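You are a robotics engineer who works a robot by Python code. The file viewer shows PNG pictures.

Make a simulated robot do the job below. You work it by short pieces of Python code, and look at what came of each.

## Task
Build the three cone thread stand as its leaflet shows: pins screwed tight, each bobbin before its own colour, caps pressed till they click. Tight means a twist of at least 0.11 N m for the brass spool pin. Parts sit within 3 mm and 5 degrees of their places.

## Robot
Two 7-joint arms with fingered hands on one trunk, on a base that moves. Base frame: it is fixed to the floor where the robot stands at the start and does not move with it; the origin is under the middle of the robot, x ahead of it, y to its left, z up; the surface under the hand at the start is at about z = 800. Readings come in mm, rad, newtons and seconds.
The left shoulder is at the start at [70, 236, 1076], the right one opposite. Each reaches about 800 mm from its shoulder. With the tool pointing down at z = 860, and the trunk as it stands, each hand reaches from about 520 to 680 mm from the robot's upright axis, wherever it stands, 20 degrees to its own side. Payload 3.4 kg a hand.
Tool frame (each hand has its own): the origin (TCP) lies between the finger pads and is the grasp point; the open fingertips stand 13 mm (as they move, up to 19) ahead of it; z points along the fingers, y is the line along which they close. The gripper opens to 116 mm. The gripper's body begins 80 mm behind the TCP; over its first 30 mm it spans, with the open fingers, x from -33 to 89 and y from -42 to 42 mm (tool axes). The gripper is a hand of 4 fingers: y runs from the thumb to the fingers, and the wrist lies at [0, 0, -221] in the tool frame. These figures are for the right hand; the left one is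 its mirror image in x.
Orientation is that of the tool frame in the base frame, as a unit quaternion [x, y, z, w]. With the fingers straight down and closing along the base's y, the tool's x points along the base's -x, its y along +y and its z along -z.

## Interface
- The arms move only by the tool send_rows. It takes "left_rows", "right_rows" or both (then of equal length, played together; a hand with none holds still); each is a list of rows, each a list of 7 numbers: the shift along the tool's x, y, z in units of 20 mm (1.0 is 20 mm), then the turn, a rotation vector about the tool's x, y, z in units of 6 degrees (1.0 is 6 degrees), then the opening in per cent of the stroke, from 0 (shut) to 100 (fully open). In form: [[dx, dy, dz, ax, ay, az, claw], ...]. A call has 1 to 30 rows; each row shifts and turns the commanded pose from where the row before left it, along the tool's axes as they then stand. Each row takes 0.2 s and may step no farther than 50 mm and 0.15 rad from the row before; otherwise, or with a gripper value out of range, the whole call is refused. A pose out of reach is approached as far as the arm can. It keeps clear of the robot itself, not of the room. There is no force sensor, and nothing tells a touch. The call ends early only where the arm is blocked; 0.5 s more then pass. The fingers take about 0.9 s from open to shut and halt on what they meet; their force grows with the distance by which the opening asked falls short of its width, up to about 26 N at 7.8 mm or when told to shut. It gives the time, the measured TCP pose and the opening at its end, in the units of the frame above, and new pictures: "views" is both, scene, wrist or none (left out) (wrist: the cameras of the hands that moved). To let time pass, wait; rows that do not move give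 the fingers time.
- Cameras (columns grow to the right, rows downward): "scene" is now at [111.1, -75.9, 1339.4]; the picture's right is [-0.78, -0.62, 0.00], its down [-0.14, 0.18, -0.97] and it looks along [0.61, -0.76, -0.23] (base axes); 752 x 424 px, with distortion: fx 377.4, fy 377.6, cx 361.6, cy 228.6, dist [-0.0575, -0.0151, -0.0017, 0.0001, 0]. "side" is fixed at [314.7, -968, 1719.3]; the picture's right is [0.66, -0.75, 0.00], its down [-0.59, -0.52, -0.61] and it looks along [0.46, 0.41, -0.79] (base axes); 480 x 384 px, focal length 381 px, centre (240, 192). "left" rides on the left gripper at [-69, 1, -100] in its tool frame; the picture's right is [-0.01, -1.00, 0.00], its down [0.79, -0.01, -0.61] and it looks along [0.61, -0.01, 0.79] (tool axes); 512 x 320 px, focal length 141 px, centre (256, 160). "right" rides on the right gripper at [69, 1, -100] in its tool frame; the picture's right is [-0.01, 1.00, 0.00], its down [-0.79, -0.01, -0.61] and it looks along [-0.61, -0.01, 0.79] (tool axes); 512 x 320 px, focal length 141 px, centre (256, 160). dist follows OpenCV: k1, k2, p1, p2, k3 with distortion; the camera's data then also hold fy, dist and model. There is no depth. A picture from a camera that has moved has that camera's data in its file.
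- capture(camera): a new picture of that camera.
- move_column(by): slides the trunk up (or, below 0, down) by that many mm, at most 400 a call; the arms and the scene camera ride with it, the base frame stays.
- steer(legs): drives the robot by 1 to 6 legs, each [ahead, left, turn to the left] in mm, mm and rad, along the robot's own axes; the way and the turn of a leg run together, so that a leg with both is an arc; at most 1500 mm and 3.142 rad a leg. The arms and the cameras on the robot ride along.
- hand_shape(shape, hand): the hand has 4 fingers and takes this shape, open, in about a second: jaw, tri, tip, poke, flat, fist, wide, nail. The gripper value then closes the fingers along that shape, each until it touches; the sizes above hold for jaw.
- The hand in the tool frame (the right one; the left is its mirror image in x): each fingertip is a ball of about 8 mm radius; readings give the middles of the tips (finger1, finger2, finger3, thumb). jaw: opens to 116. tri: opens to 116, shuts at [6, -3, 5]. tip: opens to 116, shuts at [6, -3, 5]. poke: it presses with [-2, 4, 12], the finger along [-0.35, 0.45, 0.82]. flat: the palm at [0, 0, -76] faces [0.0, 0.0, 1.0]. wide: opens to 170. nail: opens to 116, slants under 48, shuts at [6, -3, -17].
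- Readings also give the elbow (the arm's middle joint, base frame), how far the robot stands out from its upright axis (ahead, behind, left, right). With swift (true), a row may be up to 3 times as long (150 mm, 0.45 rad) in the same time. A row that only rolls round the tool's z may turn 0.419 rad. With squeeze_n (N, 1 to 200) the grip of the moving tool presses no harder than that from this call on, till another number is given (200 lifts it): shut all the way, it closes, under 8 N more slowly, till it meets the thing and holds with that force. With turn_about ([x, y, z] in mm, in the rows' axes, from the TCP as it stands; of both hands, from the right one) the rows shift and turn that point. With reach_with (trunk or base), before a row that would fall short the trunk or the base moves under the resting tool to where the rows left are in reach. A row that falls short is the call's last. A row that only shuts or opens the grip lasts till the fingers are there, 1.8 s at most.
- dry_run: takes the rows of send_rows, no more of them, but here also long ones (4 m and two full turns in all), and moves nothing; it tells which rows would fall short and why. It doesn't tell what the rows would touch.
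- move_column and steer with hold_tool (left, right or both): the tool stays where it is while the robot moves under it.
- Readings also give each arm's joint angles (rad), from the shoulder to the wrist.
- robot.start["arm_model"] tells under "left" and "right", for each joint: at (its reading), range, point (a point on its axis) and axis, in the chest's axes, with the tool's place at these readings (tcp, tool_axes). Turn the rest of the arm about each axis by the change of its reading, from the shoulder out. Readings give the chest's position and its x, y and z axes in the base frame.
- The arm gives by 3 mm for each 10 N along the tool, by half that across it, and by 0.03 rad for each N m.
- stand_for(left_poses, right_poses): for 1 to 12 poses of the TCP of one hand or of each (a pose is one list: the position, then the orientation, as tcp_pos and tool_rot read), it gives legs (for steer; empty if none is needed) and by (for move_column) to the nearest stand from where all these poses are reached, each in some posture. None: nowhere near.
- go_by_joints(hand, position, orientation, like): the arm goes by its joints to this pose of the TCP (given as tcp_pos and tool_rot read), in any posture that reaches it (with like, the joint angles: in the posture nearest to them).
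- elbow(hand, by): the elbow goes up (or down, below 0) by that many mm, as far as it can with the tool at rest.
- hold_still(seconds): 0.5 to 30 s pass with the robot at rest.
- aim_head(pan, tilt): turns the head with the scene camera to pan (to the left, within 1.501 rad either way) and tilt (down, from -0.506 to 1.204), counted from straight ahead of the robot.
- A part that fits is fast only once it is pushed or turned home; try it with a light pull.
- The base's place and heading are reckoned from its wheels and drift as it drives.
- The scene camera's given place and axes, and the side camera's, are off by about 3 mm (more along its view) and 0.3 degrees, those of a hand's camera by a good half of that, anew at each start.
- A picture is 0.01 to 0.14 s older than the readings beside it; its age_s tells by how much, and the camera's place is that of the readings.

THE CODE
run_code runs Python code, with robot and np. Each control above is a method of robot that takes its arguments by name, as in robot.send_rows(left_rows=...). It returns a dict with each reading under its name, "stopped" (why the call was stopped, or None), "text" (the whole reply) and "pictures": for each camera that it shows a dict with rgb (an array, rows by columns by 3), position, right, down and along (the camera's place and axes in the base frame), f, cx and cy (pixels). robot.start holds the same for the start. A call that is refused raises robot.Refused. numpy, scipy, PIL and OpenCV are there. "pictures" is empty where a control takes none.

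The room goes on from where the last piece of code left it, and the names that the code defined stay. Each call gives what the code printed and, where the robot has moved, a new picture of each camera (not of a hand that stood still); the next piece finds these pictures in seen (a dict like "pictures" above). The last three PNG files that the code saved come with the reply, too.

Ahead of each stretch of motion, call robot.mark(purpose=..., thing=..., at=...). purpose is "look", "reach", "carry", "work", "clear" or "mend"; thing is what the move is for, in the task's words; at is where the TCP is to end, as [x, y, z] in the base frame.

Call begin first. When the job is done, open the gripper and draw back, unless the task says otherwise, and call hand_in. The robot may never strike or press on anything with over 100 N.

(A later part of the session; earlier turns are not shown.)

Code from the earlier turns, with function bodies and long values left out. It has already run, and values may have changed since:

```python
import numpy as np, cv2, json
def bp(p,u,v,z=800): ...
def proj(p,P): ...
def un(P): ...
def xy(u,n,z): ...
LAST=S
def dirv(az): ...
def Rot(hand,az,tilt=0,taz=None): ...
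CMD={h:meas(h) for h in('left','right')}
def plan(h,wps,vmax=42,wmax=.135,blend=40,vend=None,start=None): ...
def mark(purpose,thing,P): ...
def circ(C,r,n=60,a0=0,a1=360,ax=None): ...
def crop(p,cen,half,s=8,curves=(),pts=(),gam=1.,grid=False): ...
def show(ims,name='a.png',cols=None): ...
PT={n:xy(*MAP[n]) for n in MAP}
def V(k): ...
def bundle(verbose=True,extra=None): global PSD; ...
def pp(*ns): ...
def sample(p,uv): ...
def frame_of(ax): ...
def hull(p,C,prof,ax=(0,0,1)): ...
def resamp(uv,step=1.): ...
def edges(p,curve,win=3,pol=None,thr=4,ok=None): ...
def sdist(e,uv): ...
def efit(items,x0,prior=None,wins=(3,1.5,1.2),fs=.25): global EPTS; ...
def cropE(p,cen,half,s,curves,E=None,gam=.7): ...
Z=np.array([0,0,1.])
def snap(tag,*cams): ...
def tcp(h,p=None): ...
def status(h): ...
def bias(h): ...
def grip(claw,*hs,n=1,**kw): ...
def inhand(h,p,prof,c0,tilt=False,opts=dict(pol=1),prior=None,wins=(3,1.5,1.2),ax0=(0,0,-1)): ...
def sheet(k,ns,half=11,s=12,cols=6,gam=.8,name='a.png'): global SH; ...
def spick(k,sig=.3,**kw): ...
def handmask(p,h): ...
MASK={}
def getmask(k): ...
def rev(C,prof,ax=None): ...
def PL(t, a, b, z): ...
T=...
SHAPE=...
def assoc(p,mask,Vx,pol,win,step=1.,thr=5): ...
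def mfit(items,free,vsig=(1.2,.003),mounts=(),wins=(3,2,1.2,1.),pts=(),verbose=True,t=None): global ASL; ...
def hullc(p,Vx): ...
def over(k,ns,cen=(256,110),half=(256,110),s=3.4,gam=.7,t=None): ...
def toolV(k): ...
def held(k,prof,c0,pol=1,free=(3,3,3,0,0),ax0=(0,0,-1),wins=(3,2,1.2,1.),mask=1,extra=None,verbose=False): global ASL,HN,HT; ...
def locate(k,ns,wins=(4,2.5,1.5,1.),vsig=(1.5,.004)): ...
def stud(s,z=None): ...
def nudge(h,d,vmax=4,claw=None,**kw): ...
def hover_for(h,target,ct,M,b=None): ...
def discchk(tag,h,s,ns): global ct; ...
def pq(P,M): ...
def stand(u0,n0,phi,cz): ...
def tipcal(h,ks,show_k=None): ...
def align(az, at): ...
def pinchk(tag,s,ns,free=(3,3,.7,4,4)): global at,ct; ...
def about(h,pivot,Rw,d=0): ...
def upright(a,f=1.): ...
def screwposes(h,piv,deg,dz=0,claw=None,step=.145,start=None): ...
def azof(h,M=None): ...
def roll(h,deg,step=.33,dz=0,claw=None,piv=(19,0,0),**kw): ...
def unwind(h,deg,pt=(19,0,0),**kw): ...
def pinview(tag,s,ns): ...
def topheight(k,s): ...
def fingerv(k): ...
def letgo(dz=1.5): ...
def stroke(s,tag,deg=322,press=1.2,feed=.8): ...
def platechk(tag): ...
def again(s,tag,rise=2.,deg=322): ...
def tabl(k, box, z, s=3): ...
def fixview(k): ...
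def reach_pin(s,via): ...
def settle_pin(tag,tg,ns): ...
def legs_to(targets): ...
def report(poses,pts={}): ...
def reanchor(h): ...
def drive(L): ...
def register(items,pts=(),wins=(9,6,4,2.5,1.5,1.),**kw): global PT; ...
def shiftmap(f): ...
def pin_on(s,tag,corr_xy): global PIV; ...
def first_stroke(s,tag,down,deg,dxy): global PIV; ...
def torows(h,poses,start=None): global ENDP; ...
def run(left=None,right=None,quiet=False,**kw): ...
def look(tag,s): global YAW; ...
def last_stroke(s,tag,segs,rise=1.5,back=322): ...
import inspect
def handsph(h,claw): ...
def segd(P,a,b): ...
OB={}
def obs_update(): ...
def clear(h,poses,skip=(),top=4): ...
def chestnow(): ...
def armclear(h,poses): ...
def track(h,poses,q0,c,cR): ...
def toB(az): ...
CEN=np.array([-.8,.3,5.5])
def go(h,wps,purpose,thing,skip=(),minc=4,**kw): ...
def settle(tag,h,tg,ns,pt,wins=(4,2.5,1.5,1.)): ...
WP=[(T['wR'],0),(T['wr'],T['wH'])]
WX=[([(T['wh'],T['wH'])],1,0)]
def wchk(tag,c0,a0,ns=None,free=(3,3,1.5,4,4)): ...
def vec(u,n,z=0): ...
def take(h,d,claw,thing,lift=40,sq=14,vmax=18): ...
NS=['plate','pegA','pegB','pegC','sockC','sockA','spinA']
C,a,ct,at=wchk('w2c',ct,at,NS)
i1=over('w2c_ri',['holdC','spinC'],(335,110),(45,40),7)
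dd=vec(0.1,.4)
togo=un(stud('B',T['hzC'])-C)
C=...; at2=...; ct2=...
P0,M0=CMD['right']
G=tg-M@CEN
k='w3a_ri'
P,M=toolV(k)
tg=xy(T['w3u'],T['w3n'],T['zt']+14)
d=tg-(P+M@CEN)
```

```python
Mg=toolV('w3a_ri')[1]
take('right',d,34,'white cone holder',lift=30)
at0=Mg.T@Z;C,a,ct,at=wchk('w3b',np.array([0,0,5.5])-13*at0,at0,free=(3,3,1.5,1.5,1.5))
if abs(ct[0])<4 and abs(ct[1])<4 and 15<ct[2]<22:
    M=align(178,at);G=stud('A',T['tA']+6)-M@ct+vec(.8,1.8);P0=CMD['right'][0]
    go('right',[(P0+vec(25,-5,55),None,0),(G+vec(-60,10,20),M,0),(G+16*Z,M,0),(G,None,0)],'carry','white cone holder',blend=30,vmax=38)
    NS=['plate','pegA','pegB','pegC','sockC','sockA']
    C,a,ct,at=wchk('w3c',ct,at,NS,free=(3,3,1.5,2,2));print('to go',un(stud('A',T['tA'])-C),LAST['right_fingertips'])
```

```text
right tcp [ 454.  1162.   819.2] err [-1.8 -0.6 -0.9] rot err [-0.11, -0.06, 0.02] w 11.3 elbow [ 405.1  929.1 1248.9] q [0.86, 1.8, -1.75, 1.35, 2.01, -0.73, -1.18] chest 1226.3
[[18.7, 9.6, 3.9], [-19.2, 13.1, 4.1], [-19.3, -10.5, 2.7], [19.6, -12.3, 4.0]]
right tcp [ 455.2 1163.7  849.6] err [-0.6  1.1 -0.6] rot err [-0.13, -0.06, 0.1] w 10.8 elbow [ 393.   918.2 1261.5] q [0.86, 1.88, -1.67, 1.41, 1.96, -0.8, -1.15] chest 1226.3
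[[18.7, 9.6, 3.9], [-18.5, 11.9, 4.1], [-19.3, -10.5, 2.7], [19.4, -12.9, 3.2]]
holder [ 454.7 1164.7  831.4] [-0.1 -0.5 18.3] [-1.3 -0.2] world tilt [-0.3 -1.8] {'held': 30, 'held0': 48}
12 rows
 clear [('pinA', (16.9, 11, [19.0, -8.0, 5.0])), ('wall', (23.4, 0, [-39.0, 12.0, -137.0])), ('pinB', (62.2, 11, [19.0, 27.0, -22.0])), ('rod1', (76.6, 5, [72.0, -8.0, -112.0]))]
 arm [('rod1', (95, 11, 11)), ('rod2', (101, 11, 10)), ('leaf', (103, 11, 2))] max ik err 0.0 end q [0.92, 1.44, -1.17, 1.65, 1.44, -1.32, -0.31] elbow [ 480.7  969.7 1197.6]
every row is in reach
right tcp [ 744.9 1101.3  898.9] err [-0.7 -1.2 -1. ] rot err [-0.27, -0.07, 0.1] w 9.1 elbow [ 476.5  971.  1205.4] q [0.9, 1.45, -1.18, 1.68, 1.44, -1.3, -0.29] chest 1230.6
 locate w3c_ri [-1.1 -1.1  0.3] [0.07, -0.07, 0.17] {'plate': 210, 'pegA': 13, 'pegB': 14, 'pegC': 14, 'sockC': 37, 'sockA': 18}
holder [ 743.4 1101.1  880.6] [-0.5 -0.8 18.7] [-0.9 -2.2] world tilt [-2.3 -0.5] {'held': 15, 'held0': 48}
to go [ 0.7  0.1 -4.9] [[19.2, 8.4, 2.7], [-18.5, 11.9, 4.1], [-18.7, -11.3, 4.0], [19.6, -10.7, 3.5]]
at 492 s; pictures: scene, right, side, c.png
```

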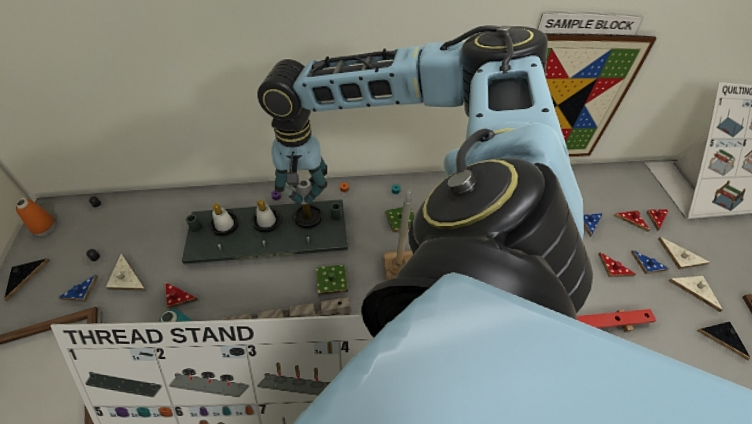

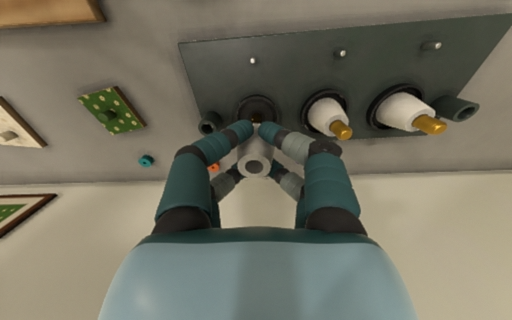

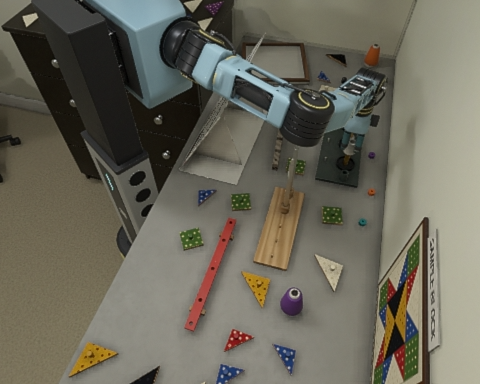

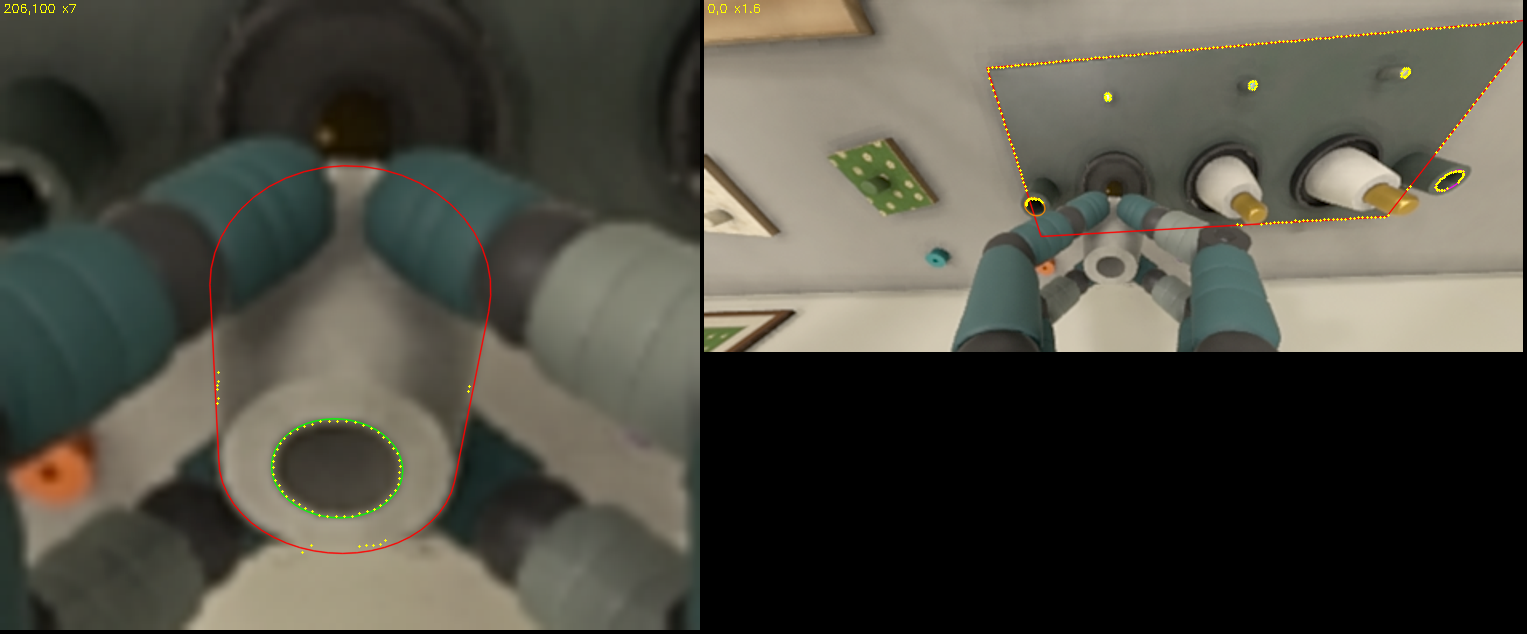

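```python
k='w3c_ri';p=V(k);P,M=toolV(k)
m0=getmask(k).copy();mm=m0.copy();mm[118:126,254:260]=0;mm[155:182,236:274]=0;MASK[k]=mm
C,a,ct3,at3=held(k,WP,ct,pol=-1,free=(3,3,2.5,8,8),ax0=at,wins=(3,2,1.2,1.,1.),mask=1,extra=WX+[([(T['wr'],T['wH'])],-1,1)])
print('holder',un(C),ct3,np.degrees(at3[:2]),'world tilt',np.degrees([a@dirv(90),a@dirv(0)]).round(1),{n:len(e) for kk,n,e in ASL},'to go',un(stud('A',T['tA'])-C))
show([crop(p,(256,150),(36,40),10,gam=.9),cropE(p,(256,150),(36,40),10,[hullc(p,SHAPE[n][0](HT)) for n in HN],np.vstack([e for _,_,e in ASL]),.9)],'c.png')
```

```text
holder [ 743.4 1101.2  878.9] [-0.6 -0.8 20.3] [-3.1 -2.3] world tilt [-2.5  1.7] {'held': 50, 'held0': 48, 'held1': 70} to go [ 0.8 -0.  -3.3]
at 492 s; pictures: c.png
```

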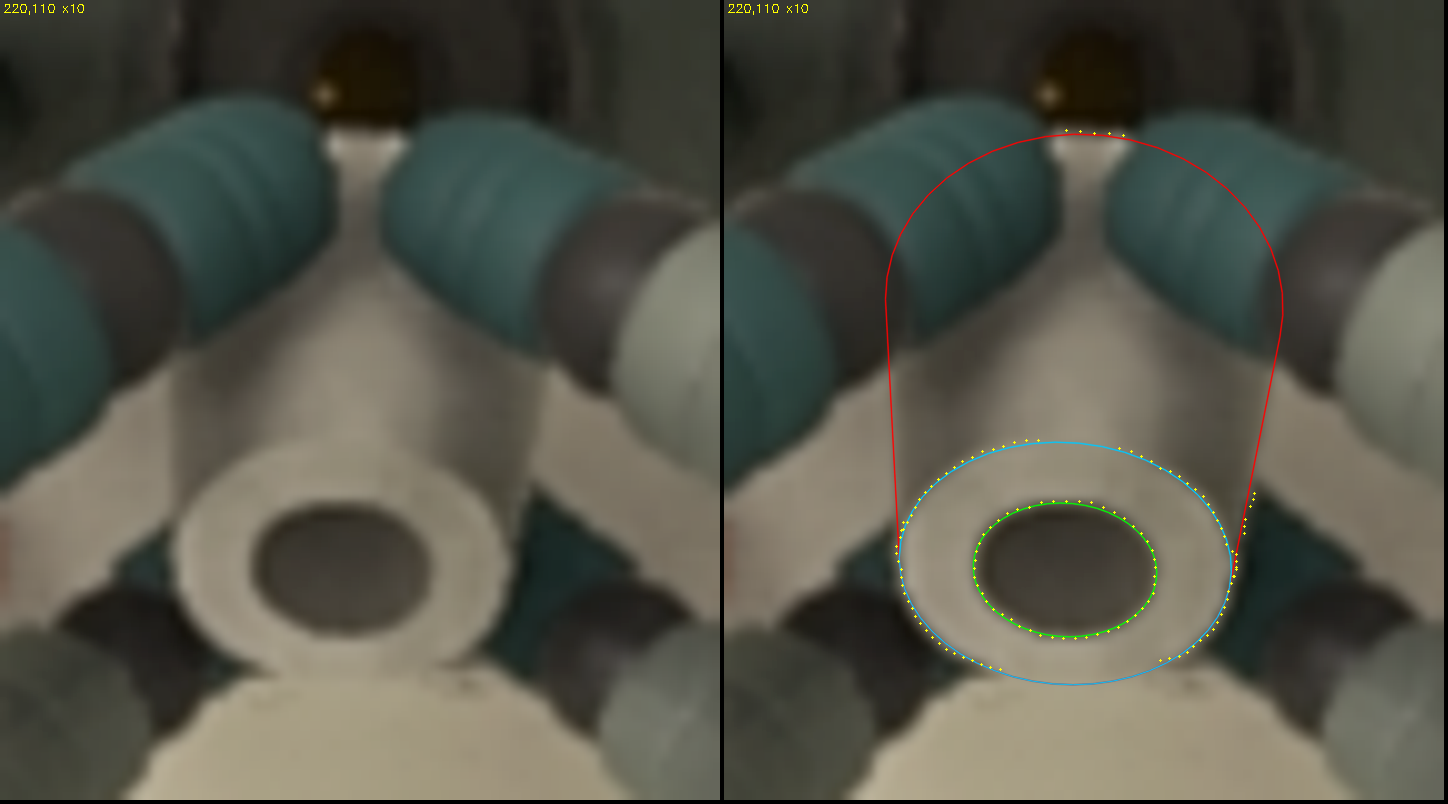

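```python
ct,at=ct3,at3;P0,M0=CMD['right'];pv=P0+M0@ct;P1,M1=about('right',pv,upright(a,1.1),vec(.6,0,0))
mark('carry','white cone holder',P1-61*Z)
run(right=plan('right',[(P1-.5*Z,M1,0),(P1-11*Z,None,0)],vmax=5,wmax=.03,blend=1),quiet=True)
C,a,ct2,at2=wchk('w3d',ct,at,NS,free=(3,3,1.5,2,2));togo=un(stud('A',T['hzC'])-C);print('to go',togo)
if C[2]<870.8 and ct2[2]>ct[2]-2:
    run(right=plan('right',[(CMD['right'][0]+vec(togo[0]*.5,togo[1]*.5,togo[2]-.3),None,0)],vmax=11))
    C,a,ct2,at2=wchk('w3e',ct2,at2,NS);print('to go',un(stud('A',T['hzC'])-C),'toolz',toolV('w3e_ri')[0][2],CMD['right'][0][2])
```

```text
locate w3d_ri [-0.  -1.   0.8] [-0.05, -0.18, 0.2] {'plate': 195, 'pegA': 15, 'pegB': 16, 'pegC': 13, 'sockC': 38, 'sockA': 17}
holder [ 744.1 1101.5  870.4] [-0.7 -0.6 18.8] [-0.7 -2.9] world tilt [ 0.1 -2.9] {'held': 18, 'held0': 48}
to go [  0.   -0.3 -52. ]
right tcp [ 745.8 1101.4  836.8] err [-1.3 -0.1  0.4] rot err [-0.02, -0.13, 0.03] w 9.0 elbow [ 499.6  973.1 1176.8] q [0.82, 1.33, -1.22, 1.57, 1.32, -1.23, -0.25] chest 1230.2
 locate w3e_ri [ 0.6 -1.9  1.5] [-0.1, -0.05, 0.1] {'plate': 208, 'pegA': 21, 'pegB': 23}
holder [ 744.4 1101.7  820.4] [-0.9 -1.2 18.2] [-0.1 -3.5] world tilt [-0.5 -3.4] {'held': 6, 'held0': 31}
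to go [-0.2 -0.5 -2. ] toolz 838.4850888480117 836.4493045626432
at 496 s; pictures: scene, right, side, c.png
```

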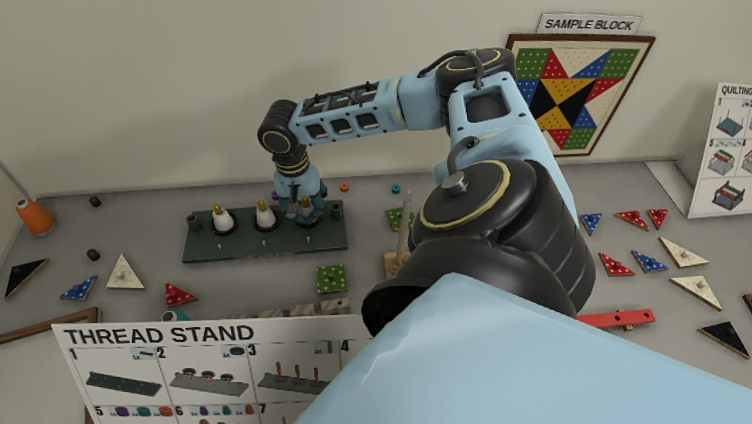

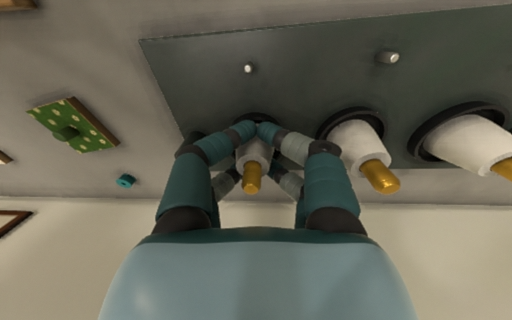

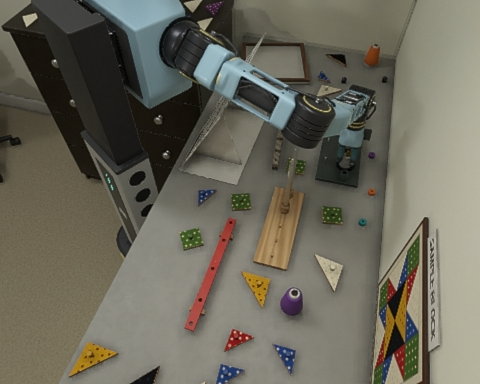

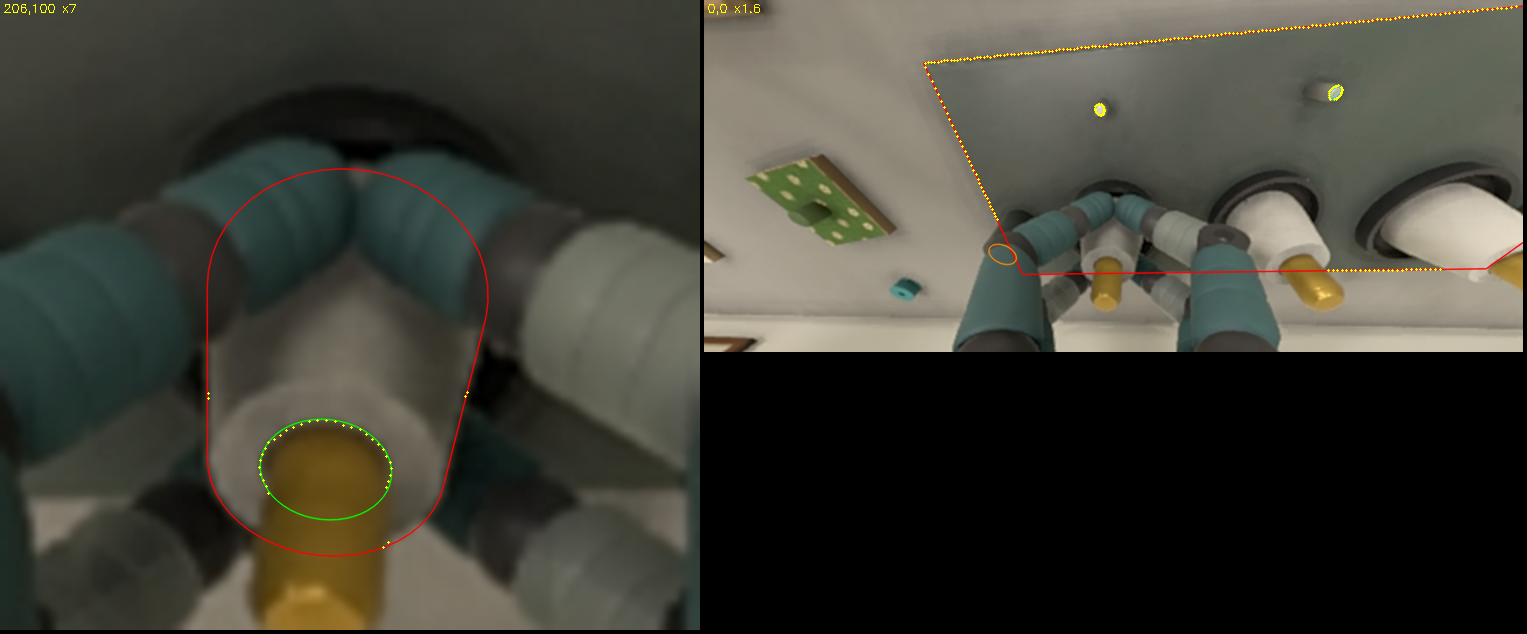

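```python
T.update(bR=10.,bH=11.,bh=2.6)
POLB=dict(p=(-.3,1,-.7),o=(-1,0,1),t=(1,-.4,-.6))
for s in 'pot':
    T[f'b{s}u'],T[f'b{s}n']=un(PT['b'+s])[:2]
    SHAPE['b'+s]=(lambda t,s=s:rev(xy(t[f'b{s}u'],t[f'b{s}n'],t['zt']),[(t['bR'],0),(t['bR'],t['bH'])]),POLB[s])
    SHAPE[f'b{s}h']=(lambda t,s=s:rev(xy(t[f'b{s}u'],t[f'b{s}n'],t['zt']),[(t['bh'],t['bH'])]),1)
N0=['plate','pegA','pegB','pegC','sockC','sockA']
it={'b1_ri':N0+['spinA','bp','bph'],'b1b_ri':N0+['spinC','bp','bph'],'c7r_ri':N0+['spinA','bp','bph'],'b7r_ri':N0+['spinC','bp','bph','bo','bt'],'w3a_ri':['plate','w3','w3h','bo','boh','bt'],'w2a_ri':['plate','w2','w3','bo'],'w3c_ri':N0+['bt']}
mfit(it,dict(bpu=3,bpn=3,bou=3,bon=3,btu=3,btn=3,bR=2,bH=3,bh=1),vsig=(1.5,.004),wins=(4,3,2,1.2,1))
ims=[]
for k,s in [('b1_ri','p'),('b1b_ri','p'),('c7r_ri','p'),('b7r_ri','o'),('w3a_ri','o'),('w3c_ri','t')]:
    p=V(k);c_=proj(p,xy(T[f'b{s}u'],T[f'b{s}n'],807));ims+=[crop(p,c_,(22,20),8,gam=.7),over(k,['b'+s,f'b{s}h'],c_,(22,20),8)]
show(ims,'c.png',cols=4)
```

```text
med 0.168 n 2267 bpu=817.43±0.11 bpn=1180.84±0.06 bou=661.13±0.24 bon=1192.62±0.15 btu=542.91±0.28 btn=1176.86±0.20 bR=9.98±0.04 bH=10.55±0.15 bh=2.91±0.05
  verr b1_ri [-0.7 -0.1  0.4] [0.02, -0.04, 0.17]
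  verr b1b_ri [ 0.2 -0.4  2.2] [-0.13, 0.08, 0.35]
  verr c7r_ri [-1.5 -1.   0.3] [-0.24, -0.03, 0.14]
  verr b7r_ri [ 1.7 -1.3  1. ] [-0.11, -0.02, 0.0]
  verr w3a_ri [-0.7 -1.3  1.6] [0.06, 0.11, 0.05]
  verr w2a_ri [-1.1 -1.7  2.6] [0.04, 0.23, -0.14]
  verr w3c_ri [-1.2 -1.1  0.3] [0.07, -0.08, 0.17]
at 496 s; pictures: c.png
```

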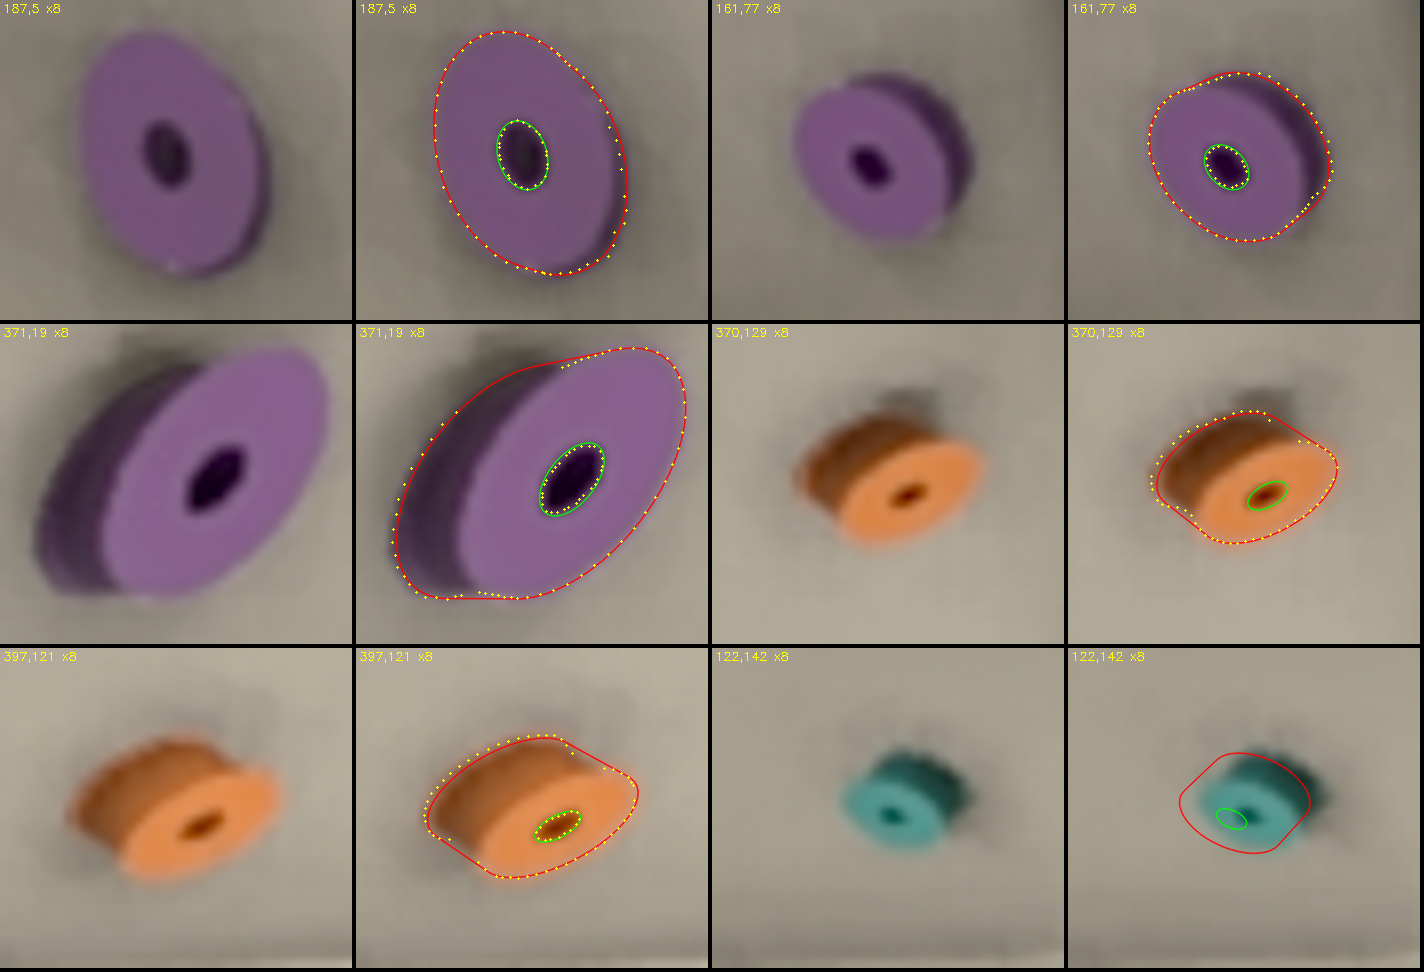

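```python
def unmask(k,P,r):
    p=V(k);c_=proj(p,P);m=getmask(k).copy();cv2.circle(m,(int(c_[0]),int(c_[1])),int(r),0,-1);MASK[k]=m
for k in['w3c_ri','b7r_ri','w3e_ri','w2e_ri']: unmask(k,xy(T['btu']+2,T['btn'],807),11)
T['btu']=545.
mfit({k:N0+['bt','bth'] for k in['w3c_ri','b7r_ri','w3e_ri','w2e_ri']},dict(btu=3,btn=3),vsig=(1.5,.004),wins=(3,2,1.2,1))
ims=[]
for k,us in [('w3a_ri',(400,450,600,680)),('w2e_ri',(550,1050)),('b1b_ri',(780,850,950)),('b1_ri',(800,900))]:
    p=V(k);o=[]
    for u_ in us:
        ns_=np.arange(1215,1250,.2);uv=proj(p,np.array([xy(u_,n_,T['zt']) for n_ in ns_]));y=sample(p,uv).mean(1);o.append((u_,round(ns_[y.argmin()],1),round(ns_[np.gradient(y).argmax()],1)))
    print(k,o)
p=V('b1b_ri');ims.append(cropE(p,(110,110),(70,70),5,[proj(p,np.array([xy(u_,1233,T['zt']) for u_ in np.linspace(760,1200,30)]))],None,.7))
p=V('w3a_ri');ims.append(cropE(p,(400,150),(70,70),5,[proj(p,np.array([xy(u_,1233,T['zt']) for u_ in np.linspace(500,900,30)]))],None,.7))
show(ims,'c.png')
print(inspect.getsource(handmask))
```

```text
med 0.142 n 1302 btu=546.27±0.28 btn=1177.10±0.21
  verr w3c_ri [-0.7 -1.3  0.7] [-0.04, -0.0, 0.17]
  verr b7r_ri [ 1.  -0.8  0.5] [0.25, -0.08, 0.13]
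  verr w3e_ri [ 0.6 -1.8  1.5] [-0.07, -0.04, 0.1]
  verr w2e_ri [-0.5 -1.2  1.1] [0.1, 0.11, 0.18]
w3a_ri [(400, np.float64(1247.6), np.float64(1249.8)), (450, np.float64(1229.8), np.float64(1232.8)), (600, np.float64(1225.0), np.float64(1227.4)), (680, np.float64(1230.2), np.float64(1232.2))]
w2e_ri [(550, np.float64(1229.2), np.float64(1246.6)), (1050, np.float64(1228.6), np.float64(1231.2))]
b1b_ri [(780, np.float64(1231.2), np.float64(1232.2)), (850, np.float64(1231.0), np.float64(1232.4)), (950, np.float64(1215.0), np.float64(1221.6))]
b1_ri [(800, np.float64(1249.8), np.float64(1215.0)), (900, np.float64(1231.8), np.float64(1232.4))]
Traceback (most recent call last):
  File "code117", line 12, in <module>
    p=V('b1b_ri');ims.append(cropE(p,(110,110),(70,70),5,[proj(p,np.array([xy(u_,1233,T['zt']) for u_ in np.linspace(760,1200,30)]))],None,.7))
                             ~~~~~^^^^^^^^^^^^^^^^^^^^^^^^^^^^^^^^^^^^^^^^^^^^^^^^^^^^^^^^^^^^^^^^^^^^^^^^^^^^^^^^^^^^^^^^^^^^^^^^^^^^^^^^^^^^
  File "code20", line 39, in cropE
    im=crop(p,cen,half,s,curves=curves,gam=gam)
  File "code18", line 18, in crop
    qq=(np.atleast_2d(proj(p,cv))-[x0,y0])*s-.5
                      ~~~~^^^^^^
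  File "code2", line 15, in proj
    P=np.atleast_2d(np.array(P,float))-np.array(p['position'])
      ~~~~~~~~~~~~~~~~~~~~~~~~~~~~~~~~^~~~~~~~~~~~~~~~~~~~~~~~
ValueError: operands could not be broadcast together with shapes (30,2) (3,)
at 496 s; pictures: none, as the robot has not moved
```

```python
ims=[]
p=V('b1b_ri');ims.append(cropE(p,(110,110),(70,70),5,[np.array([xy(u_,1232,T['zt']) for u_ in np.linspace(760,1200,30)])],None,.7))
p=V('w3a_ri');ims.append(cropE(p,(400,150),(70,70),5,[np.array([xy(u_,1232,T['zt']) for u_ in np.linspace(500,900,30)])],None,.7))
show(ims,'c.png')
snap('w3f','scene','side');P,M=tcp('right');S=handsph('right',5);W=P+S[:,:3]@M.T
ims=[]
for k,hf,sc_ in(('w3f_sc',(70,85),5),('w3f_si',(45,55),8)):
    p=V(k);cs=[]
    for w_,r_ in zip(W[44:],S[44:,3]):
        dv=w_-p['position'];dv/=np.linalg.norm(dv);cs.append(circ(w_,r_,24,ax=frame_of(dv)[1]))
    ims.append(crop(p,proj(p,P-120*M[:,2]).ravel(),hf,sc_,curves=cs[-6:]+cs[18:30:2],gam=.7))
show(ims,'b.png')
```

```text
at 496 s; pictures: c.png, b.png
```

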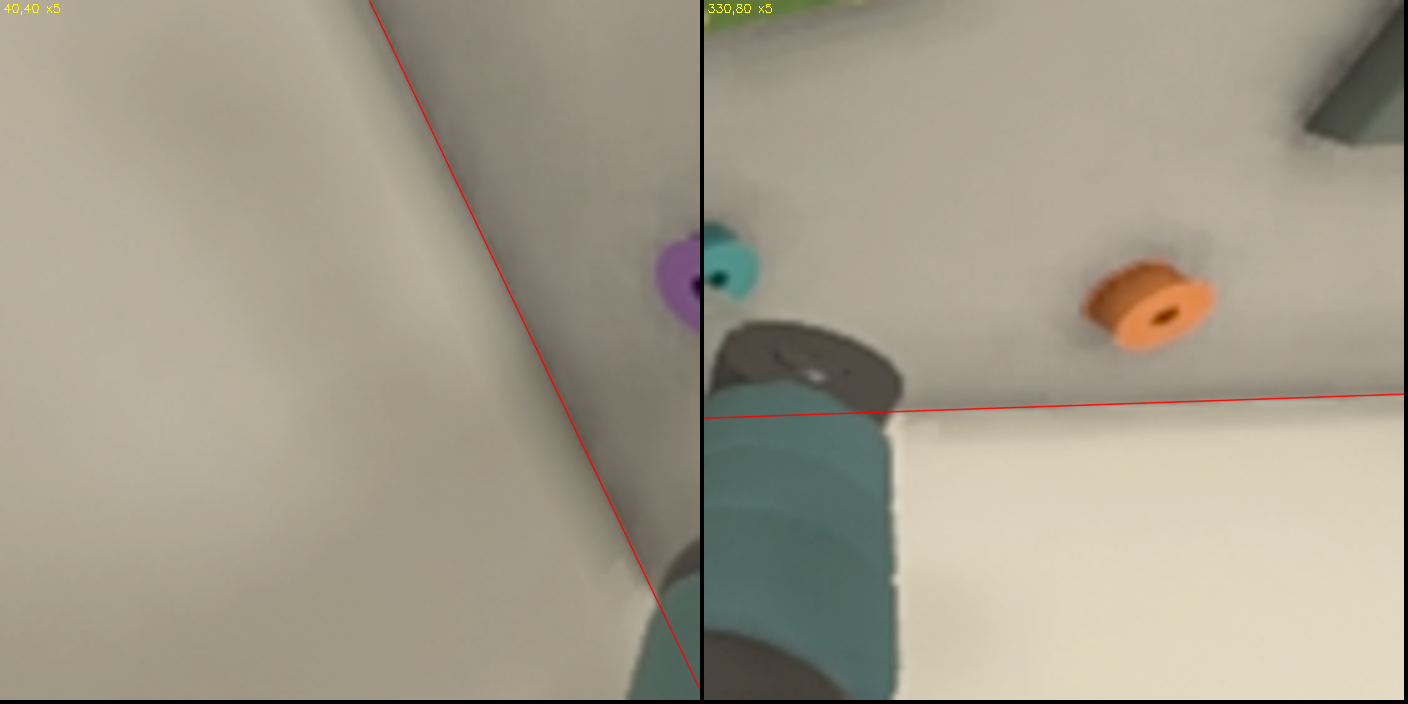

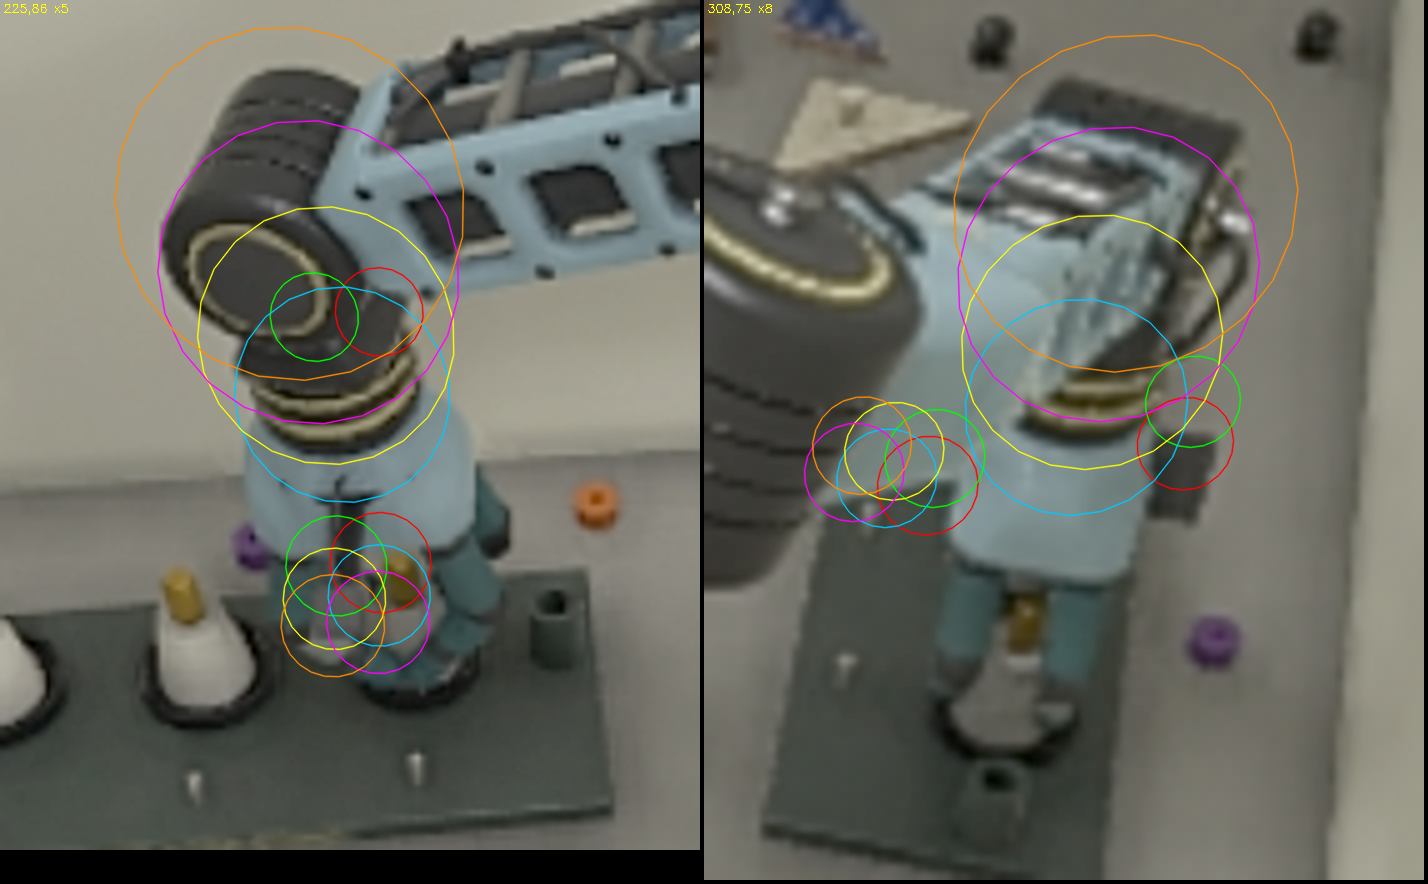

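```python
_hs=handsph
def handsph(h,claw):
    S=_hs(h,claw);sx=1 if h=='right' else -1
    S[-4:,3]=[36,40,45,52]
    cam=(np.abs(S[:,0])>=45);S=S[~cam]
    ex=[(sx*x,y,z,13) for x,z in((58,-115),(74,-105)) for y in(-9,9)]+[(sx*45,0,-125,10)]+[(-sx*42,y,z,12) for y in(-13,13) for z in(-117,-135)]
    S=S[~((np.abs(S[:,0])==39))]
    return np.vstack([S,ex])
for s in 'ABC': OB['w'+s]=(stud(s,30),stud(s,42),16.5);OB['disc'+s]=(stud(s,-6),stud(s,-5),28.6)
for s in 'ABC': OB.pop('disc'+s)
for sg,s in((-1,'A'),(1,'C')): OB['sock'+s]=(PL(T,sg*T['ku'],0,15),PL(T,sg*T['ku'],0,34),11.5)
p=V('w3a_ri');print('patch corners',[un(bp(p,u_,v_,807)) for u_,v_ in[(326,87),(387,73)]])
PINF=np.array([-19.3,0,5.5])
P0,M0=CMD['right'];mark('clear','white cone holder',P0+65*Z)
run(right=[(P0,M0,20),(P0+1*Z,M0,28)],quiet=True);print(LAST['right_fingertips'])
M=Rot('right',180,.7);tg=xy(T['btu'],T['btn'],T['zt']+7.6);G=tg-M@PINF
go('right',[(P0+76*Z,None,29),(xy(620,1145,905),M,28),(G+vec(0,0,60),M,28),(G+24*Z,None,28)],'reach','teal bobbin',blend=30,vmax=40,skip=['wA'],minc=2)
print(LAST['right_fingertips'])
snap('bt0','right');k='bt0_ri';unmask(k,tg,13);mfit({k:['bt','bth','plate','sockA','bo','boh']},dict(btu=1.,btn=1.),vsig=(1.5,.003),wins=(4,2.5,1.5,1));P,M=toolV(k);p=V(k)
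tg=xy(T['btu'],T['btn'],T['zt']+7.6);d=tg-(P+M@PINF);print(M.T@d,un(d))
show([over(k,['bt','bth','plate','bo'],s=2),over(k,['bt','bth'],(256,150),(45,36),6)],'c.png')
```

```text
patch corners [array([ 522.8, 1122.2,  807. ]), array([ 577.2, 1112.5,  807. ])]
[[18.7, 26.1, 4.1], [-19.9, 21.9, 4.6], [-19.4, -17.1, 2.1], [19.9, -20.8, 3.3]]
11 rows
 clear [('pinA', (13.9, 0, [19.0, -24.0, 5.0])), ('wall', (22.7, 10, [-42.0, -13.0, -117.0])), ('sockA', (23.7, 0, [-19.0, -29.0, -4.0])), ('pinB', (24.0, 0, [19.0, 52.0, -48.0]))]
 arm [('rod1', (70, 0, 11)), ('rod2', (82, 0, 9)), ('leaf', (100, 0, 2))] max ik err 0.0 end q [0.77, 1.71, -1.47, 1.42, 1.82, -0.9, -0.93] elbow [ 424.2  942.6 1240.8]
every row is in reach
right tcp [ 545.3 1157.5  837.3] err [-0.9 -0.2 -0.8] rot err [-0.04, -0.17, 0.16] w 32.7 elbow [ 419.4  944.2 1245. ] q [0.77, 1.74, -1.48, 1.46, 1.81, -0.89, -0.92] chest 1228.5
[[19.2, 24.9, 5.0], [-19.8, 24.5, 5.5], [-19.3, -24.9, 5.1], [18.3, -24.9, 4.7]]
med 0.1 n 192 btu=545.00±0.40 btn=1176.54±0.32
  verr bt0_ri [ 0.4 -1.5  1.5] [0.05, 0.07, 0.04]
[-1.  -0.6 24.6] [ -0.6   1.3 -24.6]
at 500 s; pictures: scene, right, side, c.png
```

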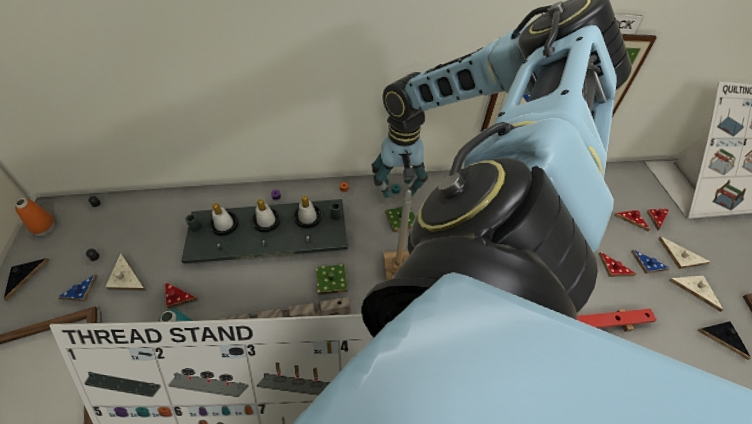

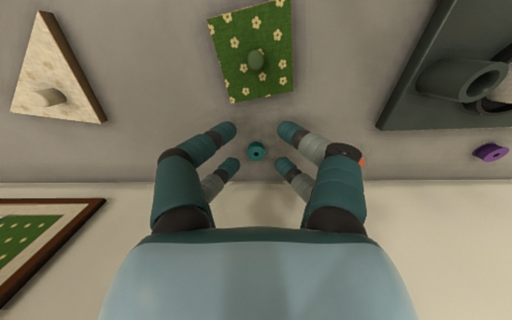

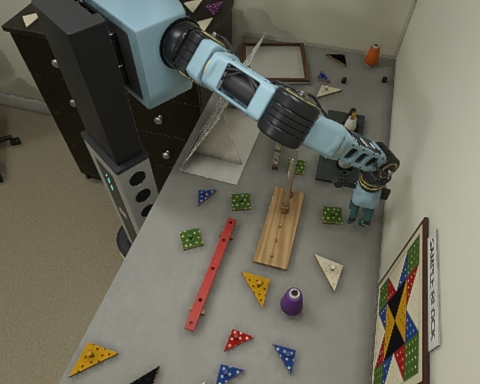

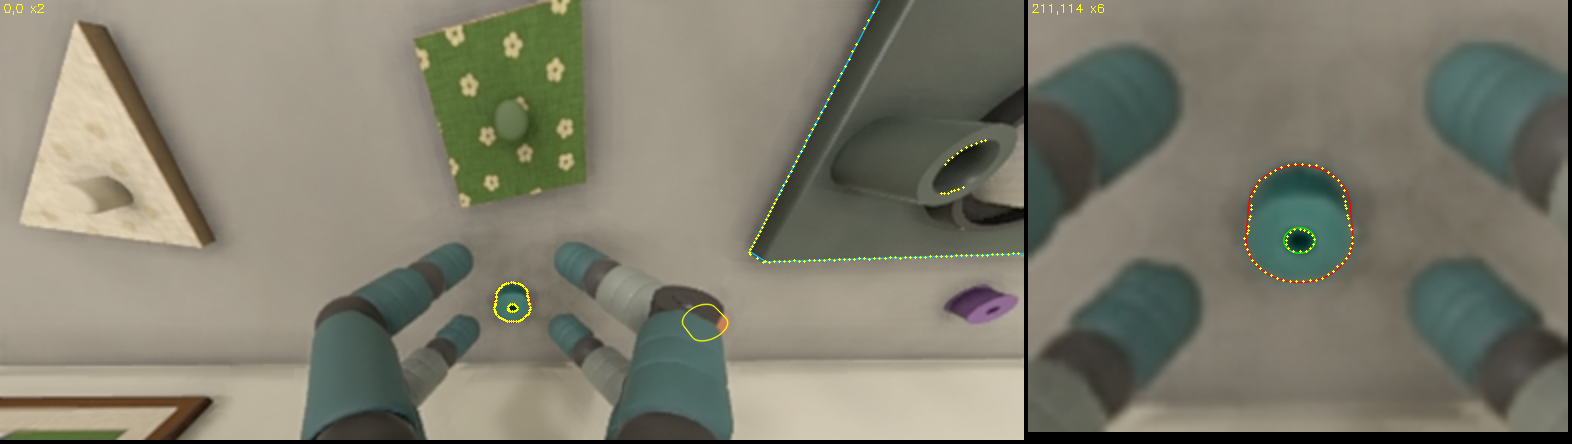

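```python
print('far tips px',proj(p,P+np.array([[-19.3,-24.7,5.5],[-19.3,24.7,5.5],[18.2,-24.7,5.5],[18.2,24.7,5.5]])@M.T))
G=CMD['right'][0]+d;mark('reach','teal bobbin',G)
ps=plan('right',[(CMD['right'][0]+d*[1,1,.3],None,27),(G,None,24)],vmax=11,blend=6)
run(right=ps+[(G,ps[-1][1],0)]*2,squeeze_n=12);print(LAST['right_fingertips'])
snap('bt1','right');k='bt1_ri';unmask(k,tg,16);mfit({k:['plate','sockA']},{},vsig=(1.5,.003),verbose=False);P,M=toolV(k);print(M.T@(tg-P),'tool z',P[2])
show([crop(V(k),(256,150),(36,36),10,gam=.8),over(k,['bt','bth'],(256,150),(36,36),10)],'c.png')
```

```text
far tips px [[232.  166. ]
 [281.8 165.6]
 [227.  131.3]
 [286.5 130.8]]
right tcp [ 542.8 1158.2  814.6] err [-2.8 -0.9  1. ] rot err [0.12, -0.12, 0.05] w 7.1 elbow [ 429.4  944.8 1228.7] q [0.75, 1.67, -1.51, 1.39, 1.82, -0.84, -0.93] chest 1229.9
[[19.3, 8.8, 5.9], [-19.1, 18.3, 5.2], [-19.3, -17.6, 5.0], [17.4, -9.4, 5.5]]
[-18.6   0.6   5.7] tool z 814.4355139837728
at 503 s; pictures: scene, right, side, c.png
```

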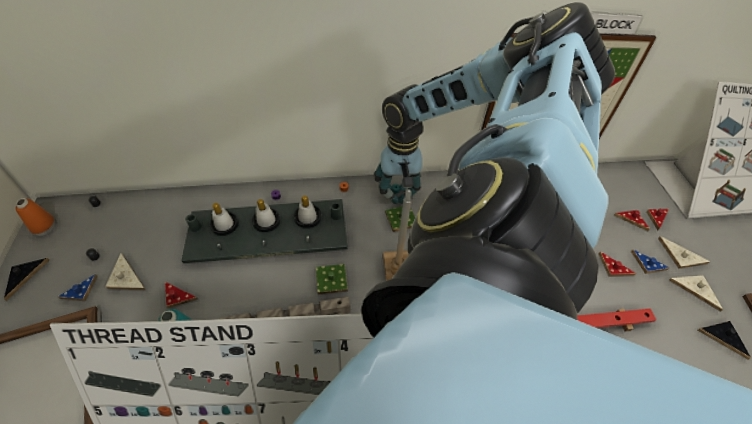

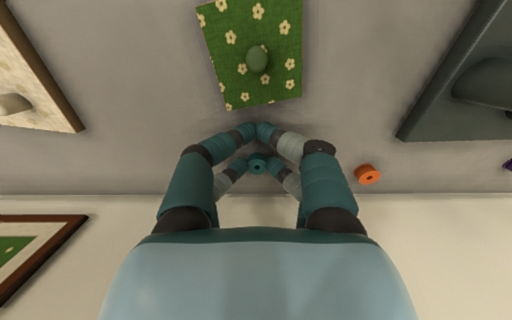

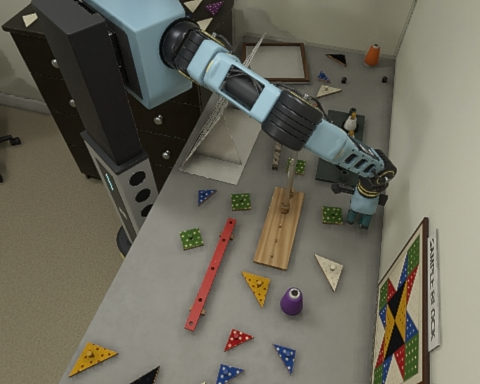

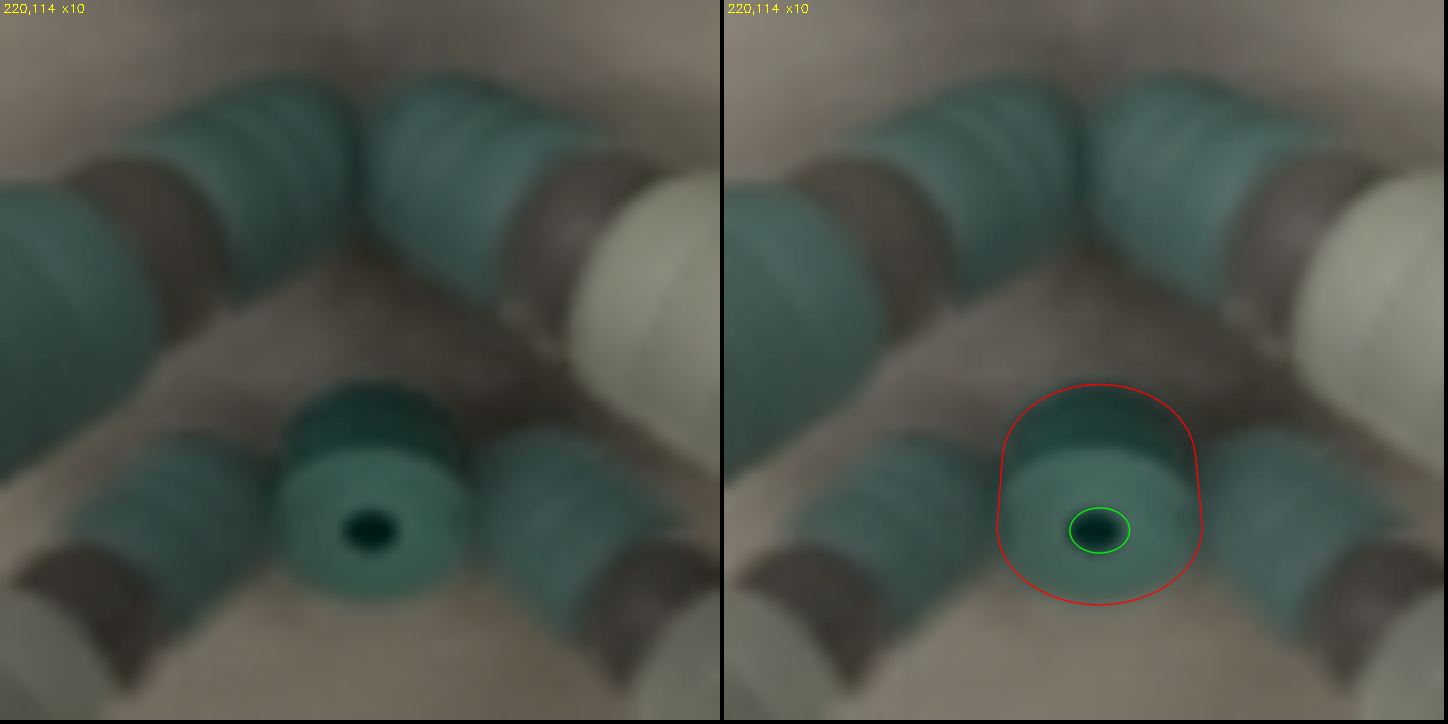

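```python
G=CMD['right'][0];M0=CMD['right'][1];mark('carry','teal bobbin',G+14*Z)
run(right=[(G+1*Z,M0,0),(G+1.5*Z,M0,0),(G+4*Z,M0,0),(G+10*Z,M0,0),(G+14*Z,M0,0)]);print(LAST['right_fingertips'])
BP=[(T['bR'],0),(T['bR'],T['bH'])];BX=[([(T['bh'],T['bH'])],1,0),([(T['bR'],T['bH'])],-1,0)]
def bchk(tag,s,c0,a0,ns=None,free=(3,3,1.5,5,5),cen=(256,150)):
    snap(tag,'right');k=tag+'_ri'
    if ns: locate(k,ns)
    i0=over(k,ns,s=1.5) if ns else None
    C,a,ct,at=held(k,BP,c0,pol=POLB[s],free=free,ax0=a0,wins=(2.5,1.5,1.2,1.),mask=0,extra=BX);p=V(k)
    print('bobbin',un(C),ct,np.degrees(at[:2]),'world tilt',np.degrees([a@dirv(90),a@dirv(0)]).round(1),{n:len(e) for kk,n,e in ASL})
    show([crop(p,cen,(30,34),10,gam=.8),cropE(p,cen,(30,34),10,[hullc(p,SHAPE[n][0](HT)) for n in HN],np.vstack([e for _,_,e in ASL]),.8)],'c.png')
    if ns: show([i0],'b.png')
    return C,a,ct,at
C,a,ct,at=bchk('bt2','t',np.array([-18.6,.3,13.2]),(0,0,-1))
```

```text
right tcp [ 545.4 1158.3  826. ] err [-0.2 -0.8 -1.6] rot err [-0.12, -0.2, 0.08] w 4.1 elbow [ 424.5  946.8 1237.3] q [0.76, 1.71, -1.49, 1.42, 1.82, -0.86, -0.93] chest 1229.1
[[19.0, 4.9, 4.4], [-18.7, 15.2, 4.3], [-18.9, -14.5, 3.6], [18.3, -5.6, 4.2]]
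bobbin [ 545.8 1177.1  812.9] [-18.7   0.4  13.4] [-1.8 -1. ] world tilt [-1.1  0.9] {'held': 38, 'held0': 18, 'held1': 16}
at 505 s; pictures: scene, right, side, c.png
```

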